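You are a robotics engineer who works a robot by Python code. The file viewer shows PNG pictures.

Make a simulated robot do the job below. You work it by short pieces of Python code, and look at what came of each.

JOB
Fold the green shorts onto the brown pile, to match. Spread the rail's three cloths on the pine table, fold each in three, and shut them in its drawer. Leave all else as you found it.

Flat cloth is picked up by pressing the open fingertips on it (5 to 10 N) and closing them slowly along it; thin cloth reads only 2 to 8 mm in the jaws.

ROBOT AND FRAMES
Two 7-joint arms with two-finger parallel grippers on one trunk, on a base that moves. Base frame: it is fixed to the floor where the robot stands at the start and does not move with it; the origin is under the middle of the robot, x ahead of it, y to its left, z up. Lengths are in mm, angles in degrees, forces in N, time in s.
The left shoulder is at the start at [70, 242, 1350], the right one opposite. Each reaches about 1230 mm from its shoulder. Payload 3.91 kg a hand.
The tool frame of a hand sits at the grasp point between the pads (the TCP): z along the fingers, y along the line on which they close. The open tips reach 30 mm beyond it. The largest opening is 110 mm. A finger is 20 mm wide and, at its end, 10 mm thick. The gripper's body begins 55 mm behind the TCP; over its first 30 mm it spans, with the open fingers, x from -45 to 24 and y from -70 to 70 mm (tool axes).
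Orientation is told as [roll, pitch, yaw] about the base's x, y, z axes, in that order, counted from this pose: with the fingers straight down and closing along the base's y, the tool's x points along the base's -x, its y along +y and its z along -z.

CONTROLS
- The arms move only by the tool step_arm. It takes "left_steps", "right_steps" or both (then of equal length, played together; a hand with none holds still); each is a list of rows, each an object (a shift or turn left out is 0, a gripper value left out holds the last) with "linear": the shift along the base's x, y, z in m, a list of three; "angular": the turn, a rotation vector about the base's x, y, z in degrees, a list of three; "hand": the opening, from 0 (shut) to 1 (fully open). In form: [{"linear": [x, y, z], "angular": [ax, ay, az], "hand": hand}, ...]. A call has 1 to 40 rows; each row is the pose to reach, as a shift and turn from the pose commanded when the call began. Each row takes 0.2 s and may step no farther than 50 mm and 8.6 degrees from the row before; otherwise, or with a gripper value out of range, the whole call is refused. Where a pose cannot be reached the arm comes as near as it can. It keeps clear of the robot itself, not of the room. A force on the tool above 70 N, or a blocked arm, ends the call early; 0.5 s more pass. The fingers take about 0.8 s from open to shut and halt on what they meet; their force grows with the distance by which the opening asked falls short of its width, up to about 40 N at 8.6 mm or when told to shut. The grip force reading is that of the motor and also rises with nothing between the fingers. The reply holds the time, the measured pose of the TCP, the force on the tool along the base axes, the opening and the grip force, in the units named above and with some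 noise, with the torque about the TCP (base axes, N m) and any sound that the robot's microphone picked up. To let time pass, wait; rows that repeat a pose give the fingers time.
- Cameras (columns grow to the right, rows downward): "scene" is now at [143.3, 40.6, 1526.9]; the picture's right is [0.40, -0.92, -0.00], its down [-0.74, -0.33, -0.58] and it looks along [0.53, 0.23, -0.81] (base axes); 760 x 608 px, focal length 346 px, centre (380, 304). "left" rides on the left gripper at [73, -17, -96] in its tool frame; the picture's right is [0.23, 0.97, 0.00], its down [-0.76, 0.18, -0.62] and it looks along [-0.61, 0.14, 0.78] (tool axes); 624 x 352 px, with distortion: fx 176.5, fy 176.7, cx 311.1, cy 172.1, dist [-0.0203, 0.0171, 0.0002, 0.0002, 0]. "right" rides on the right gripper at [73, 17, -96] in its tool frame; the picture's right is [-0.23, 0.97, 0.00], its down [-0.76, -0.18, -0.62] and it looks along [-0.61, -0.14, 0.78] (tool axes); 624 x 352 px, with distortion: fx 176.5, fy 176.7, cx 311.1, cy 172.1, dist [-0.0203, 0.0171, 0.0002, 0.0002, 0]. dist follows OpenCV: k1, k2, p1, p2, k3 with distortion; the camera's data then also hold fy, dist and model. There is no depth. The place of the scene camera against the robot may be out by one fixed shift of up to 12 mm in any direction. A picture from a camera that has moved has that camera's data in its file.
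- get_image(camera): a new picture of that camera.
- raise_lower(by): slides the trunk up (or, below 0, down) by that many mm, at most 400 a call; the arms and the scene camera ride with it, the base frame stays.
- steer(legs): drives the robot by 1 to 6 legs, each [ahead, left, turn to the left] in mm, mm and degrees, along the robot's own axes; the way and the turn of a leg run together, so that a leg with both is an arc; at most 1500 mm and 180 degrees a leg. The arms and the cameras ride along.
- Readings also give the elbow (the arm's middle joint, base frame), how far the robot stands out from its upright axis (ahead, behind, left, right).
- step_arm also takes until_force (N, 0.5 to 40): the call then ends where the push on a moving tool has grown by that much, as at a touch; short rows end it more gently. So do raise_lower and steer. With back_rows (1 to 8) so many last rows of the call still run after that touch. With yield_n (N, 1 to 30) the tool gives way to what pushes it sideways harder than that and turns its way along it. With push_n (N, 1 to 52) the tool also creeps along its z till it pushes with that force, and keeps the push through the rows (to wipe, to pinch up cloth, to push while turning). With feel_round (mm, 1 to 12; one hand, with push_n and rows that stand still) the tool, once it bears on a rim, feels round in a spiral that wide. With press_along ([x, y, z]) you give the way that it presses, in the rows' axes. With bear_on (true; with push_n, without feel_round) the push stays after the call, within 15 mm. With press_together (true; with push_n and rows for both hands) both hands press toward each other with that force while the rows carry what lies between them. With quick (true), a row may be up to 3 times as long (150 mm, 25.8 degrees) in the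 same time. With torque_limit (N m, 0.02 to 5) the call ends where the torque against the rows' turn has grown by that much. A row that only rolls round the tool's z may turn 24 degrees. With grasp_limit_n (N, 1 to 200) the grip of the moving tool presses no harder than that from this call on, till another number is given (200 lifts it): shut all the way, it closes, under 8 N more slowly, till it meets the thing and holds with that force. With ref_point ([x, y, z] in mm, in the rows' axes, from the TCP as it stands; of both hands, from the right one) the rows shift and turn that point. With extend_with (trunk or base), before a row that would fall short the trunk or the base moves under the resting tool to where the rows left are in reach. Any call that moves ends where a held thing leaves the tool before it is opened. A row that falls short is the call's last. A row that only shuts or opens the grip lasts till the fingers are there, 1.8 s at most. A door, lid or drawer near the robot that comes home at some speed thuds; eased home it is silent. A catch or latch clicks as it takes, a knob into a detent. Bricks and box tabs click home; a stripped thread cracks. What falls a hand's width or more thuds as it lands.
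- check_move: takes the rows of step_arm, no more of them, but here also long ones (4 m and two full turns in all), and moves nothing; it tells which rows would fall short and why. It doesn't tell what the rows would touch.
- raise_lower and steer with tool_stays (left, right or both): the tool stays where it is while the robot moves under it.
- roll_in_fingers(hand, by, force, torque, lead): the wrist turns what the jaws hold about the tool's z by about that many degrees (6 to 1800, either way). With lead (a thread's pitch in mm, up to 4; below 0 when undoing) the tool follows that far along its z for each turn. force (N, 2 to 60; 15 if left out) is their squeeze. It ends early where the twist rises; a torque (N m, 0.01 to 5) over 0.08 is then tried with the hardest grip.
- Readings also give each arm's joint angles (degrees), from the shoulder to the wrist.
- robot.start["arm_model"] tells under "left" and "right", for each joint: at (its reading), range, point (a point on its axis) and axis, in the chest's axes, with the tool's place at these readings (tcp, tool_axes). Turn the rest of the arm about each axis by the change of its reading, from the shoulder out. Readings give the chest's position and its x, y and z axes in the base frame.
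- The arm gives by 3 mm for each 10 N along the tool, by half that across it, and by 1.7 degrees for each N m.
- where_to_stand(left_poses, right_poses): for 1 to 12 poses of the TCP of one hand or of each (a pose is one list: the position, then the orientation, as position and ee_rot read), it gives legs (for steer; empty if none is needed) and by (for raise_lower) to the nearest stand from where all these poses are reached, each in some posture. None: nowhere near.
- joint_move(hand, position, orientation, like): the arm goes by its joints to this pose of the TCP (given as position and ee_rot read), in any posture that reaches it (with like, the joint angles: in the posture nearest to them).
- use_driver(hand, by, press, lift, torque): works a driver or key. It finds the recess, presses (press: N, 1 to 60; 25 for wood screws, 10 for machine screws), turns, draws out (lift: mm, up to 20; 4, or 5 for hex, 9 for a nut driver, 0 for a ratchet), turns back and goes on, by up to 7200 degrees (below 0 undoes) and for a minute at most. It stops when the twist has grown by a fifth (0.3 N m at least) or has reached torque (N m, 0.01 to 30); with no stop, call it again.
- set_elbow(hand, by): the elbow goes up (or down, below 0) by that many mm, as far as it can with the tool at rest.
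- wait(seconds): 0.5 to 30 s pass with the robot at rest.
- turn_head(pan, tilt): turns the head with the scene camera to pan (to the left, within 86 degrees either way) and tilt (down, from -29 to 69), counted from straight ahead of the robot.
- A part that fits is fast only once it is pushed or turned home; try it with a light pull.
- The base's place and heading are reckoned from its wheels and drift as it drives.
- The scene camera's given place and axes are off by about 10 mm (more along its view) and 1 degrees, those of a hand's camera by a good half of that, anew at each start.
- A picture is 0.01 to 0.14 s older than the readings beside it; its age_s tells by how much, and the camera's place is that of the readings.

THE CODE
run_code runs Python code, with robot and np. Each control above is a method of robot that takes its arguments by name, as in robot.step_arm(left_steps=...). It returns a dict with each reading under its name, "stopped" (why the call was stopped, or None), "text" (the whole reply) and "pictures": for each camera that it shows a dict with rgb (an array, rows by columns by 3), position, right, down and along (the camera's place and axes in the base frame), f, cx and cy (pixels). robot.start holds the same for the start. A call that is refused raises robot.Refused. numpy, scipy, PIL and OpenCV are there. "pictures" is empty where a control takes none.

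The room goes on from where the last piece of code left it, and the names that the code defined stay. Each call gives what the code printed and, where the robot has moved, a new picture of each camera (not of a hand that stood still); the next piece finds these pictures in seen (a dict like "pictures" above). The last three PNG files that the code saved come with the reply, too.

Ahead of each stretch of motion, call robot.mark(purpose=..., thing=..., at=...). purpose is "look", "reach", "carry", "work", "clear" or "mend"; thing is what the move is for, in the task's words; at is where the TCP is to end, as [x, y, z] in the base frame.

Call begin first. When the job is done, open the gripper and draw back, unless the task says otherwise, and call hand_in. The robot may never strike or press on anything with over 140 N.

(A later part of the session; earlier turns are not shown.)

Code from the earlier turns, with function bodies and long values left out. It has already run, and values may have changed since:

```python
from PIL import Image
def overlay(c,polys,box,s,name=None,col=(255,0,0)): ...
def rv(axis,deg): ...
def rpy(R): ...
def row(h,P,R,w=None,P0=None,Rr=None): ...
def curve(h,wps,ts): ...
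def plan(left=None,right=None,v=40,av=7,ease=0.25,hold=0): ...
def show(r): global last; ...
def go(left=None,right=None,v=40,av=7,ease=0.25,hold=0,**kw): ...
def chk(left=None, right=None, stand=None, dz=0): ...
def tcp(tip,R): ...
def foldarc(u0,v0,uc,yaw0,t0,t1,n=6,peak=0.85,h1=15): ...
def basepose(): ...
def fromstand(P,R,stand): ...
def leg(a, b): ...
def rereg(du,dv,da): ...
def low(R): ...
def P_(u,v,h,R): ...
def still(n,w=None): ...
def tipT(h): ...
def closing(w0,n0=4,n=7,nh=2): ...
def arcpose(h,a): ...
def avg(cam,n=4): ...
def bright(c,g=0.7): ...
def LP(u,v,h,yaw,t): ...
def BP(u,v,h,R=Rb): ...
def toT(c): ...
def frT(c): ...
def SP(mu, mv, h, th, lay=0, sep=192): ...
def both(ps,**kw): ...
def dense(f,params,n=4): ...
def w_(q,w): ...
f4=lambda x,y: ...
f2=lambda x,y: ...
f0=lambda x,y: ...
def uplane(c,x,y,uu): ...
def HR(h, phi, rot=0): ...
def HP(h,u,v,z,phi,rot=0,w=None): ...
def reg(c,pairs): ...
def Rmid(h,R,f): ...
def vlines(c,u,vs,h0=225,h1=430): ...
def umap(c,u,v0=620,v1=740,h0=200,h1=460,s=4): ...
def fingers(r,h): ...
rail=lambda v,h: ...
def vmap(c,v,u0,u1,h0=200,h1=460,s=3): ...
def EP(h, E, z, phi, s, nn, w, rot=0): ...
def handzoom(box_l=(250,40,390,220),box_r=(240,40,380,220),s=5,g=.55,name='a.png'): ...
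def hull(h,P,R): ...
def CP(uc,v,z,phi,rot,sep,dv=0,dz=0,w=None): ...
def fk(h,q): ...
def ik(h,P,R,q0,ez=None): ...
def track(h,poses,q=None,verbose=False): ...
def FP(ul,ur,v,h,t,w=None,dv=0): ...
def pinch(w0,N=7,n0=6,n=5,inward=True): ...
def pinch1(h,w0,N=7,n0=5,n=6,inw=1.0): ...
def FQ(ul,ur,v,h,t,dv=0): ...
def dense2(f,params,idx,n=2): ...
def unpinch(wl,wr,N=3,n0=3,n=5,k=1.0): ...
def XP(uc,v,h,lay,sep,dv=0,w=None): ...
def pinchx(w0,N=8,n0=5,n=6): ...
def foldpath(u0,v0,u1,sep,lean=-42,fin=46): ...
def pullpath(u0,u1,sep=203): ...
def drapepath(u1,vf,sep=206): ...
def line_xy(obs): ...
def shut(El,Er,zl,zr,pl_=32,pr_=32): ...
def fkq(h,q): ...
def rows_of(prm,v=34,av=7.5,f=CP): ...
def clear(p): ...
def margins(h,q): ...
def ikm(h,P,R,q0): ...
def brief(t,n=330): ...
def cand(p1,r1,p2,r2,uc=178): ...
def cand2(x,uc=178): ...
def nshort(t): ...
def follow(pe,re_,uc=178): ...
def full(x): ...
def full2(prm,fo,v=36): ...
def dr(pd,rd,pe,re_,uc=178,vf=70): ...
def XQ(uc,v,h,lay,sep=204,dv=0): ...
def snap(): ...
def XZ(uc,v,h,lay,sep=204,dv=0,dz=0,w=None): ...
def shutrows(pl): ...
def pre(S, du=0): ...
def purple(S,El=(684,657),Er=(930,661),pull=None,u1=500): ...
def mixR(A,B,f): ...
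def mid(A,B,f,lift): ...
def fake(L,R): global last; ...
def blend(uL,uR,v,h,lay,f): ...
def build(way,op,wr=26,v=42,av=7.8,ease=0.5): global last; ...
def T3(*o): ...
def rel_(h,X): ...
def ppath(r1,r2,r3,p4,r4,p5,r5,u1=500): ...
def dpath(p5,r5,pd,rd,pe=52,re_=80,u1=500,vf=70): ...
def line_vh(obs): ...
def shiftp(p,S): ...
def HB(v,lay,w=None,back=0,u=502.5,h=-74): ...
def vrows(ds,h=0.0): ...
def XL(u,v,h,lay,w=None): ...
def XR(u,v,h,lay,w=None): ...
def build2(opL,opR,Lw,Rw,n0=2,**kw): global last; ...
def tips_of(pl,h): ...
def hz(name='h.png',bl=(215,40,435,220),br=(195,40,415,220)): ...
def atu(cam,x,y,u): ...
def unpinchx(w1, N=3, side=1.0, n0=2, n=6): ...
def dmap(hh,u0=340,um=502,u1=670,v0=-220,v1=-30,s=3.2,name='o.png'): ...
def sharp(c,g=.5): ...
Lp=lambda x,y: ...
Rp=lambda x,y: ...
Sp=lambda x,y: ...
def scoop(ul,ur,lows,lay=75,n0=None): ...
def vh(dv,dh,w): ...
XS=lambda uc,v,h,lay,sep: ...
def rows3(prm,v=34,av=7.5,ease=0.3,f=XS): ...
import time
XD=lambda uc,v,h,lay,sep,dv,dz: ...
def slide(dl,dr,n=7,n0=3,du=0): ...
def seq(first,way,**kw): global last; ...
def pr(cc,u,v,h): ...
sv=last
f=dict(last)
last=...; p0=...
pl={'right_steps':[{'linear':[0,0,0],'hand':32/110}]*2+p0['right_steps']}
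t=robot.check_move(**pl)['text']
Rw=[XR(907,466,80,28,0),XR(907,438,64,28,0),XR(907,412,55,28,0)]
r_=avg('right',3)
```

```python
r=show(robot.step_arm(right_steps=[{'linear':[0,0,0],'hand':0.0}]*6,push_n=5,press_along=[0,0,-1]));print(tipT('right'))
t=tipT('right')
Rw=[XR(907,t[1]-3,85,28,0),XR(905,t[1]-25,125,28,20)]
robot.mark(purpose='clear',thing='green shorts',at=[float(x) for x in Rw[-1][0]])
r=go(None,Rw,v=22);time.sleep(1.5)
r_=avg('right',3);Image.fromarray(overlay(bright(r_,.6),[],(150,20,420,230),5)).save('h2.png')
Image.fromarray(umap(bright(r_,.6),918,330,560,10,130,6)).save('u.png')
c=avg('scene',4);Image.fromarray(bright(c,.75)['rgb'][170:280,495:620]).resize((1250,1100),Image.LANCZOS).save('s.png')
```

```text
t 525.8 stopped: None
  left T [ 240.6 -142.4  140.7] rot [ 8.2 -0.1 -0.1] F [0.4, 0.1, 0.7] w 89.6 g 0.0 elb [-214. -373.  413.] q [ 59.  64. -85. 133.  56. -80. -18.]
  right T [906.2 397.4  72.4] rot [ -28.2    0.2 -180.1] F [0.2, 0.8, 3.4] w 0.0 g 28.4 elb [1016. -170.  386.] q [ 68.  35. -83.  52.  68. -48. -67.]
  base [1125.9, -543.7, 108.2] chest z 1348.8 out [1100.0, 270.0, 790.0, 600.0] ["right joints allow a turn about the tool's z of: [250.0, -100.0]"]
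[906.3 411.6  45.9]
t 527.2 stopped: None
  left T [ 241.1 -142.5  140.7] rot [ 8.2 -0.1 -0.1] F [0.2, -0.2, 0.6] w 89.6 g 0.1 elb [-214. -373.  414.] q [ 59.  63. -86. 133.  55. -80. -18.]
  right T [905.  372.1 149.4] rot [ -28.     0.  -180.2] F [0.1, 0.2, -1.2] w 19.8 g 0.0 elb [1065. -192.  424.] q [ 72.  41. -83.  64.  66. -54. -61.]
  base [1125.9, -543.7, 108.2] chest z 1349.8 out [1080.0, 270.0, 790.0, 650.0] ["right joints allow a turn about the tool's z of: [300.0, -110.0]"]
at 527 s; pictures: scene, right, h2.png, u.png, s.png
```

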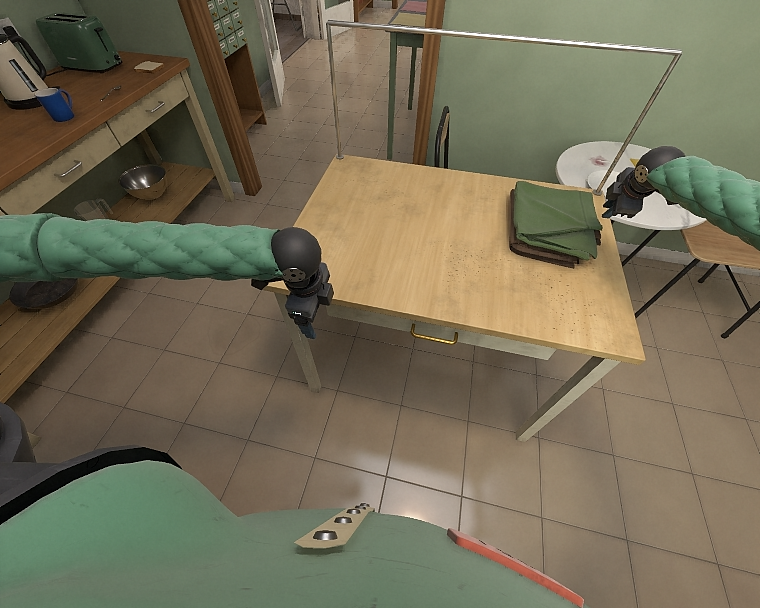

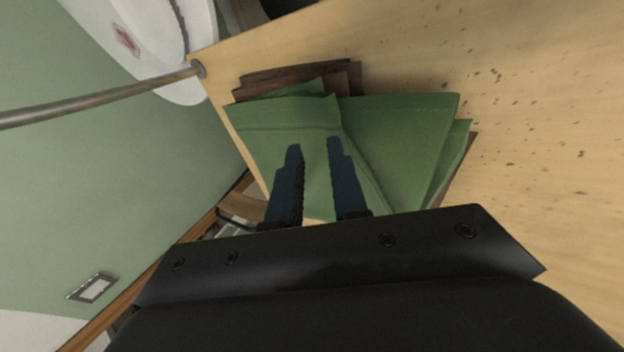

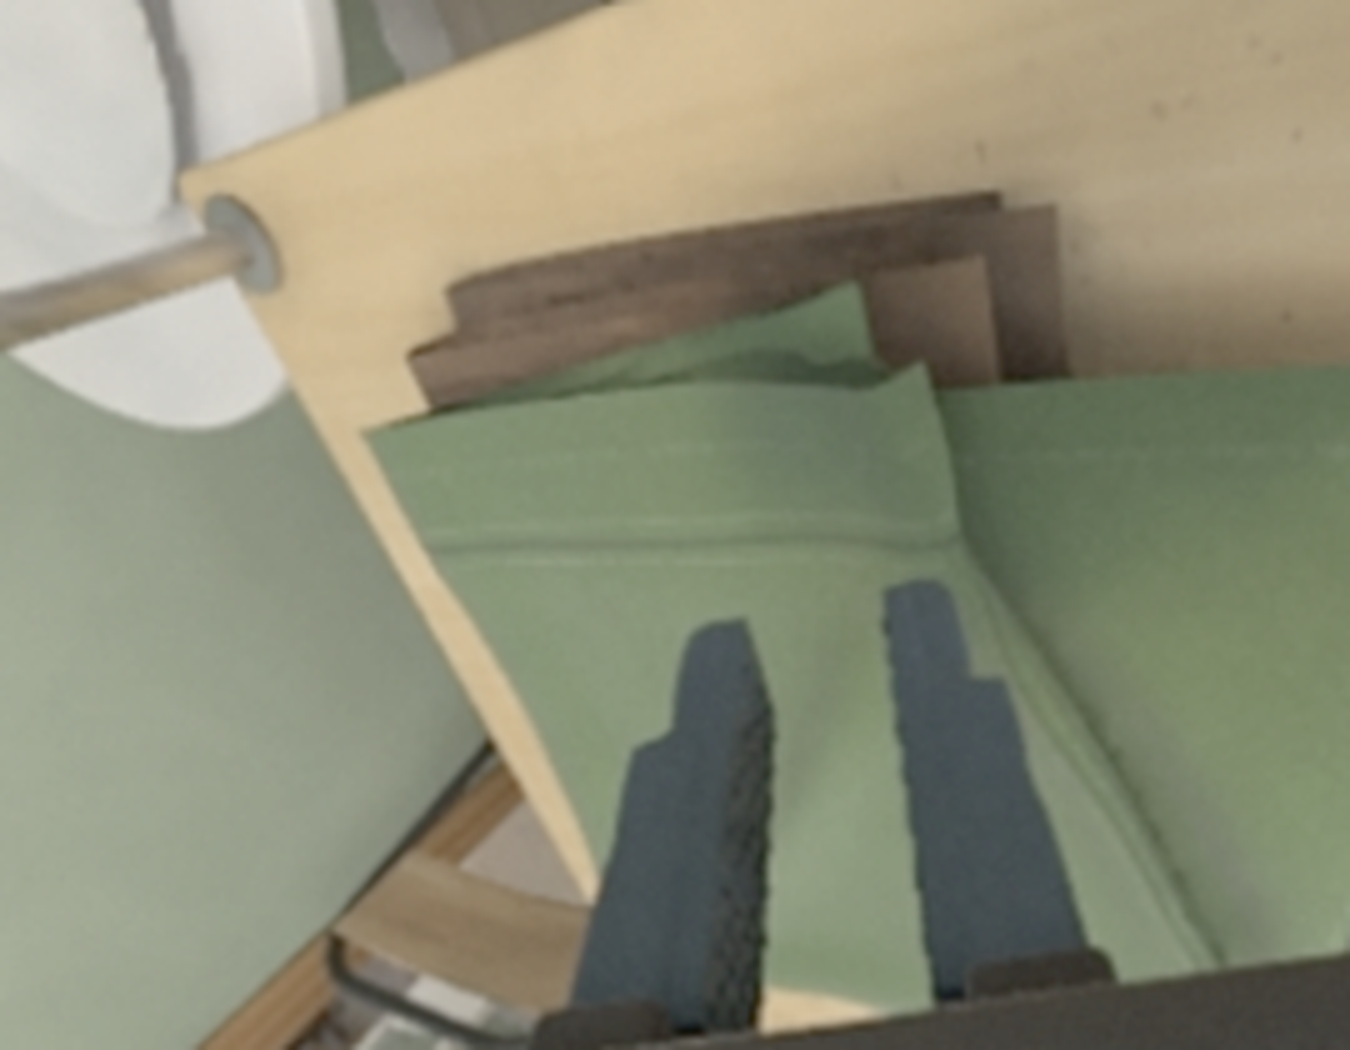

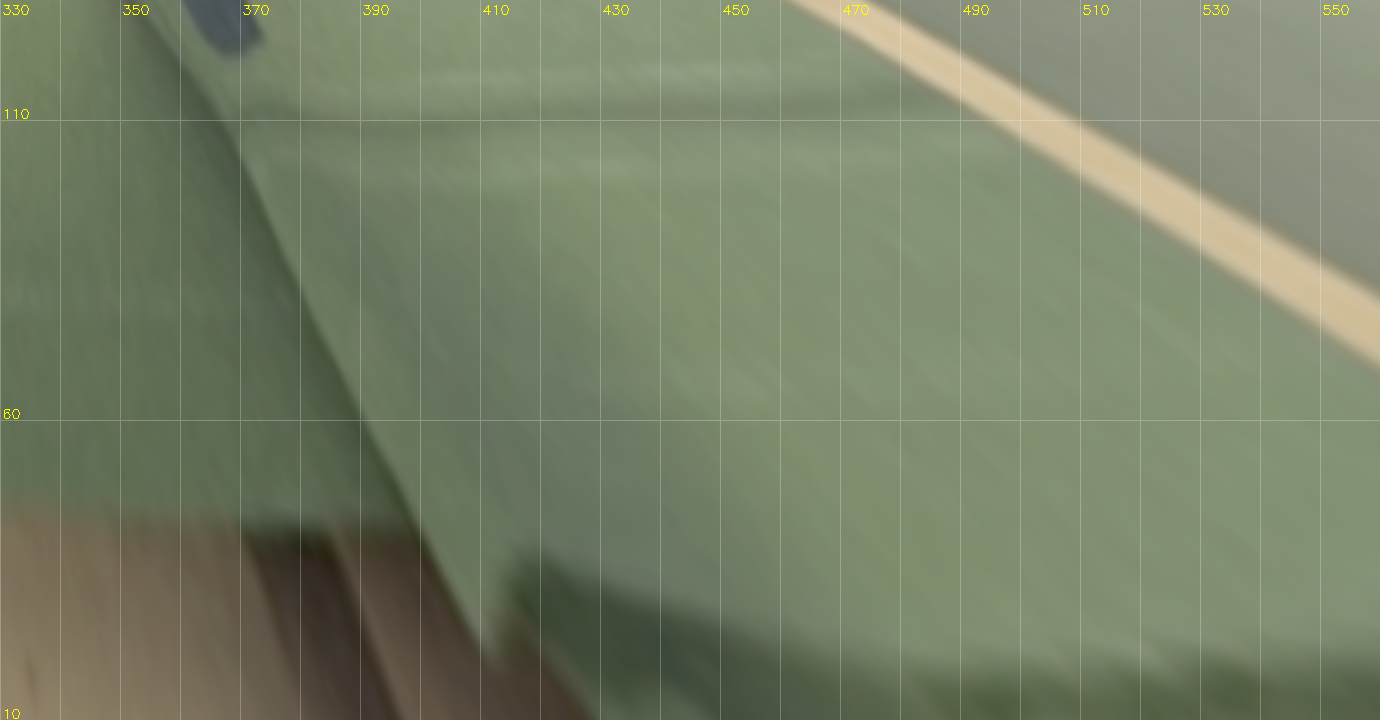

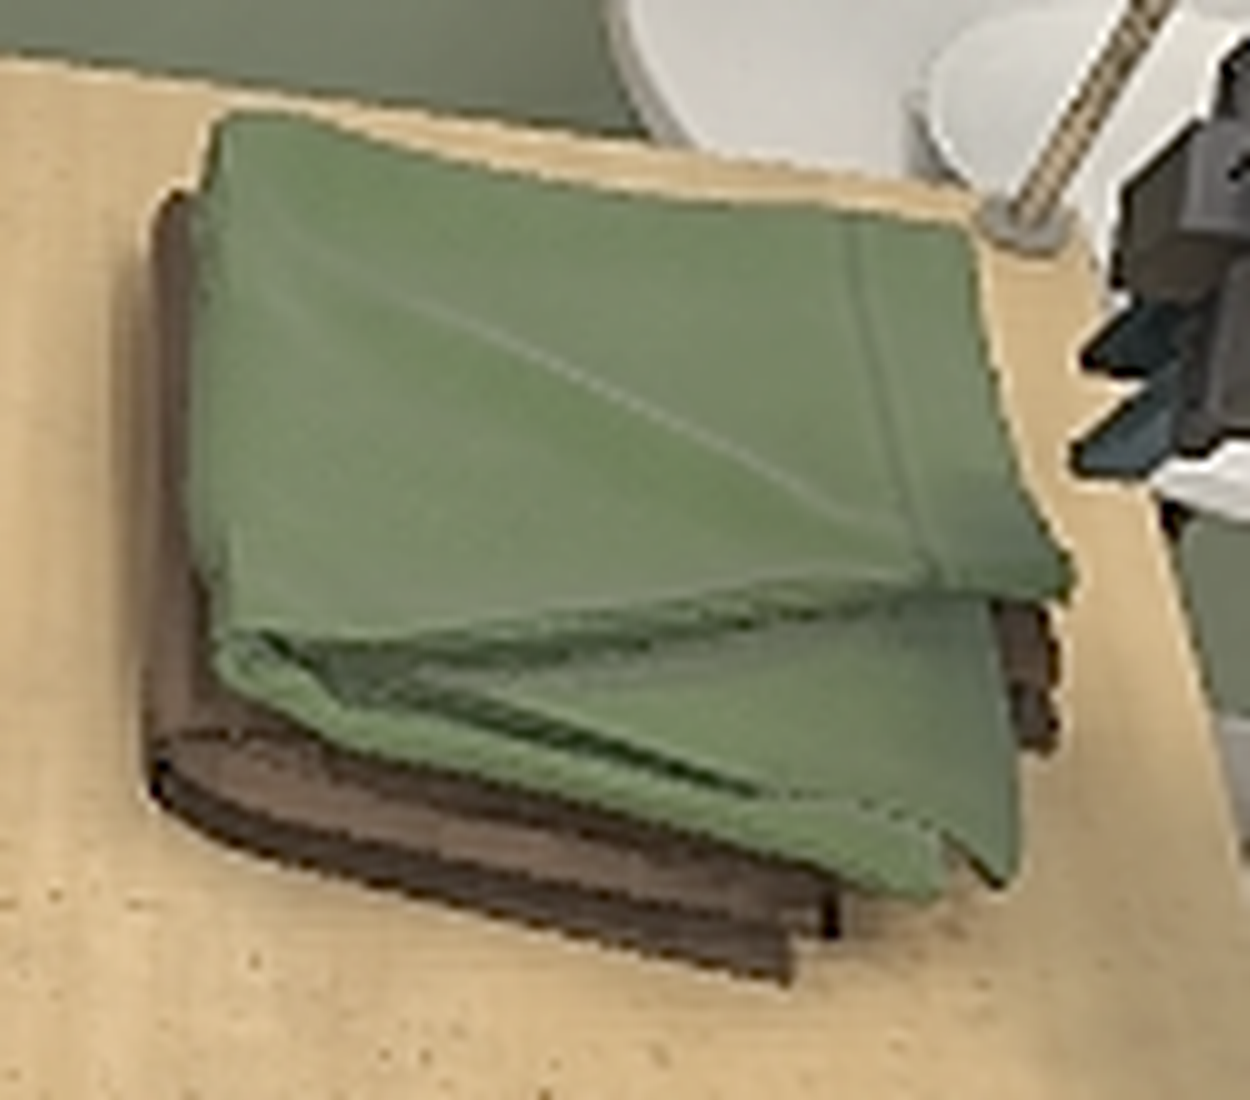

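```python
Rw=[XR(870,230,160,22,60),XR(800,-20,140,12,90),XR(775,-138,115,8,90)]
pl=plan(None,Rw,v=42,av=7,ease=0.3);t=robot.check_move(**pl)['text'];print(brief(t,400))
if 'every row' in t:
    robot.mark(purpose='clear',thing='green shorts',at=[float(x) for x in Rw[-1][0]])
    r=show(robot.step_arm(**pl));time.sleep(1)
    c=avg('scene',4);Image.fromarray(c['rgb']).resize((1520,1216),Image.LANCZOS).save('s.png')
    l=avg('left',2);r_=avg('right',2)
    for cc,n in ((c,'scene'),(l,'left'),(r_,'right')): print(n,pr(cc,502.5,-16,-74).round(1))
    Image.fromarray(np.hstack([vmap(bright(c,.6),20,150,860,-160,40,2)])).save('v.png')
```

```text
every row is in reach
t 530.8 stopped: None
  left T [ 241.4 -141.9  140.5] rot [ 8.2  0.  -0.1] F [0.2, -0.3, 0.5] w 89.6 g 0.1 elb [-212. -372.  413.] q [ 59.  63. -85. 133.  56. -80. -18.]
  right T [ 775.4 -141.8  144. ] rot [  -7.8   -0.1 -180. ] F [0.5, -0.1, -0.5] w 90.0 g 0.0 elb [1221. -380.  442.] q [ 64.  67. -90. 133.  58. -77. -19.]
  base [1125.9, -543.7, 108.2] chest z 1348.9 out [600.0, 270.0, 790.0, 800.0] ["right joints allow a turn about the tool's z of: [200.0, -160.0]"]
scene [433.2 338.6]
left [323.4 198.8]
right [303.1 202. ]
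at 531 s; pictures: scene, right, s.png, v.png
```

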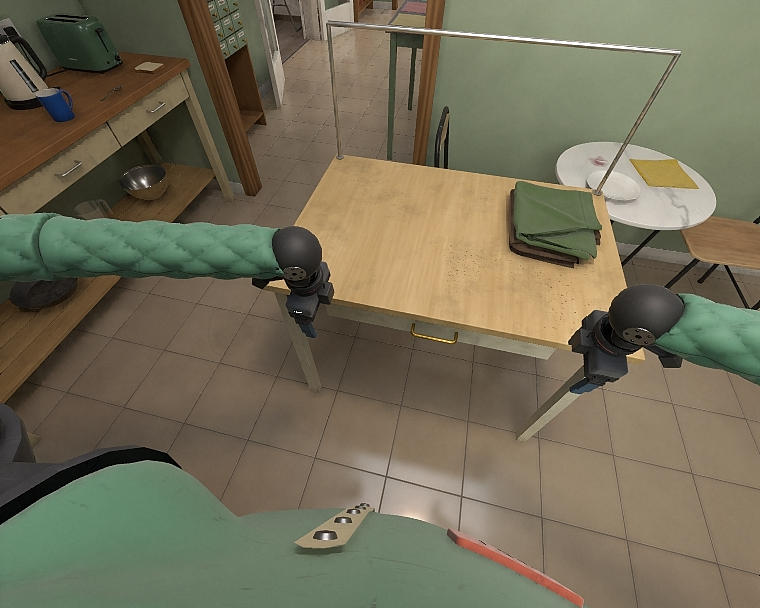

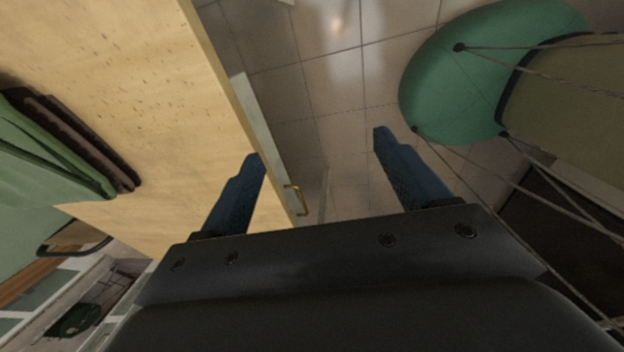

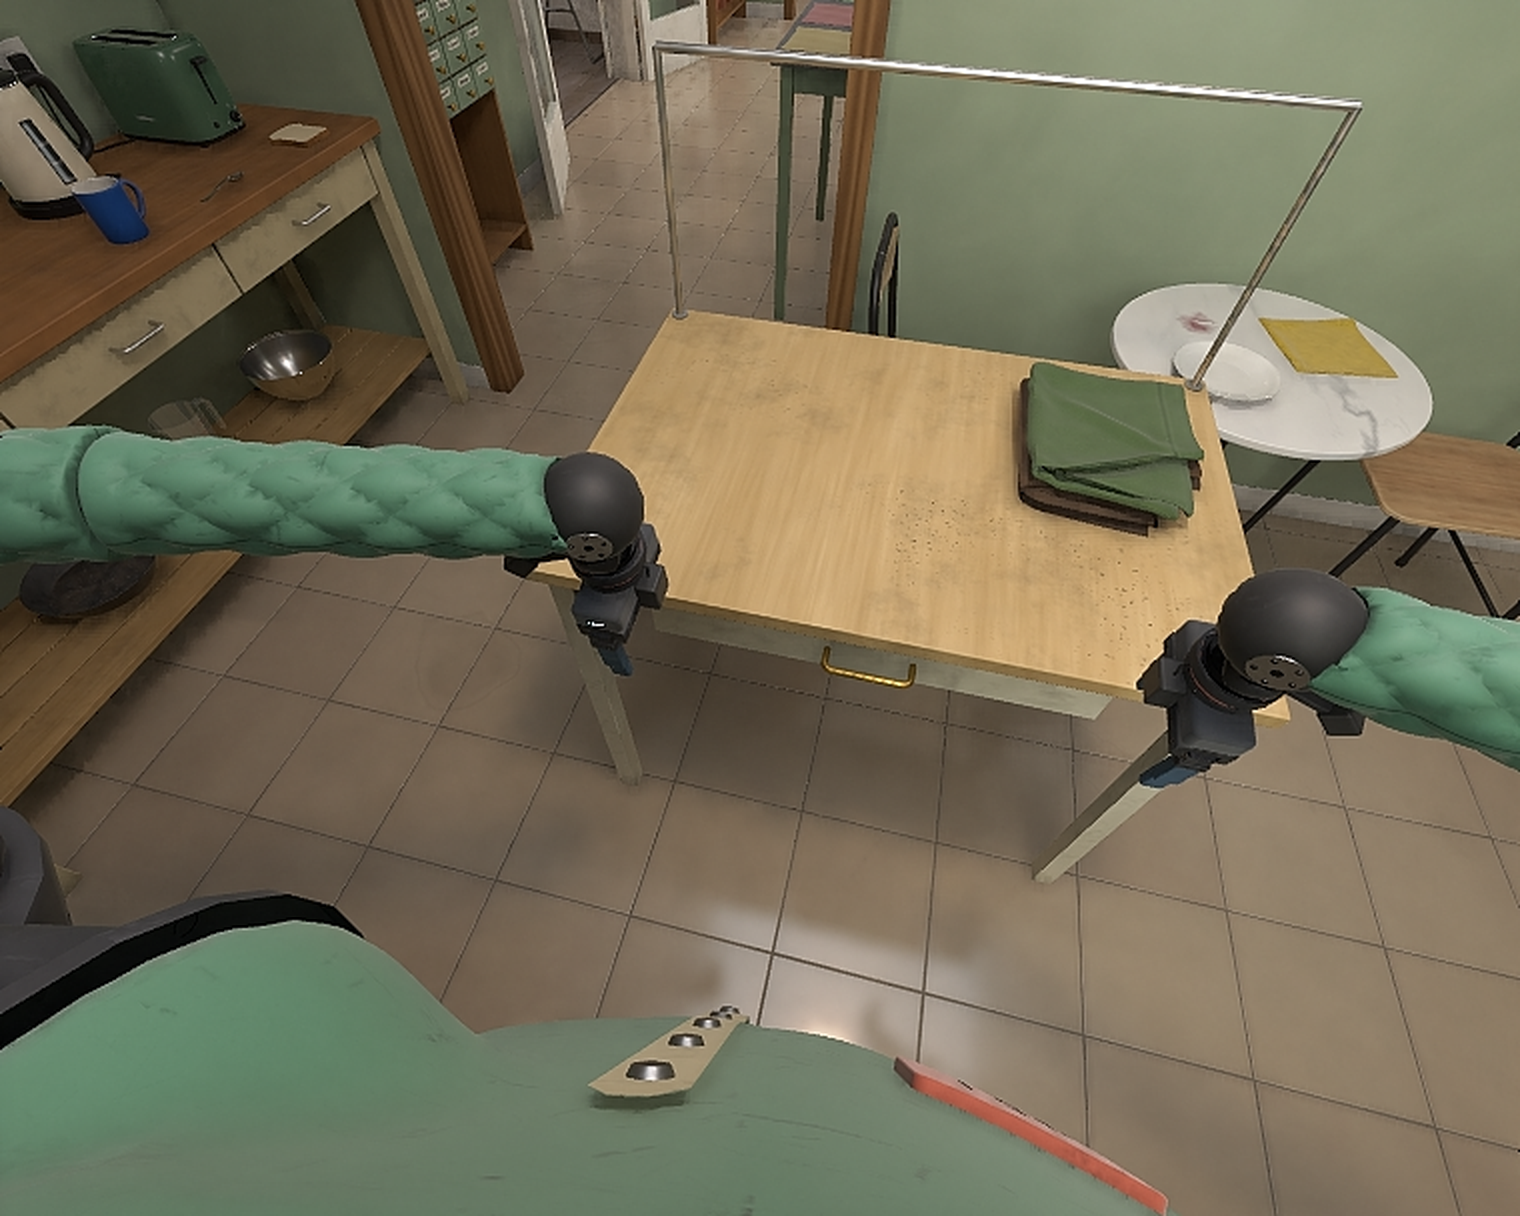

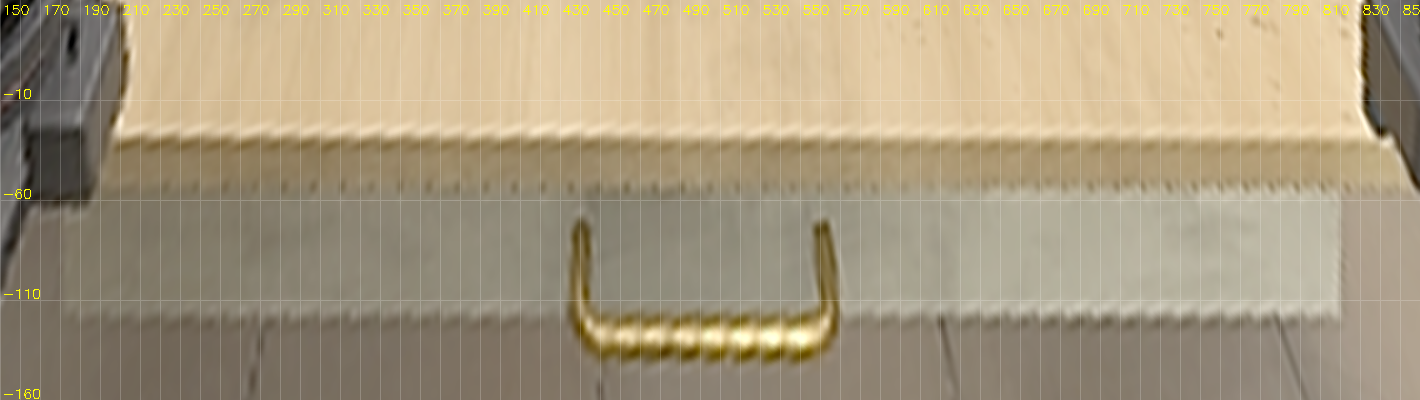

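Request:
hand_in()

```text
Handed in.
```

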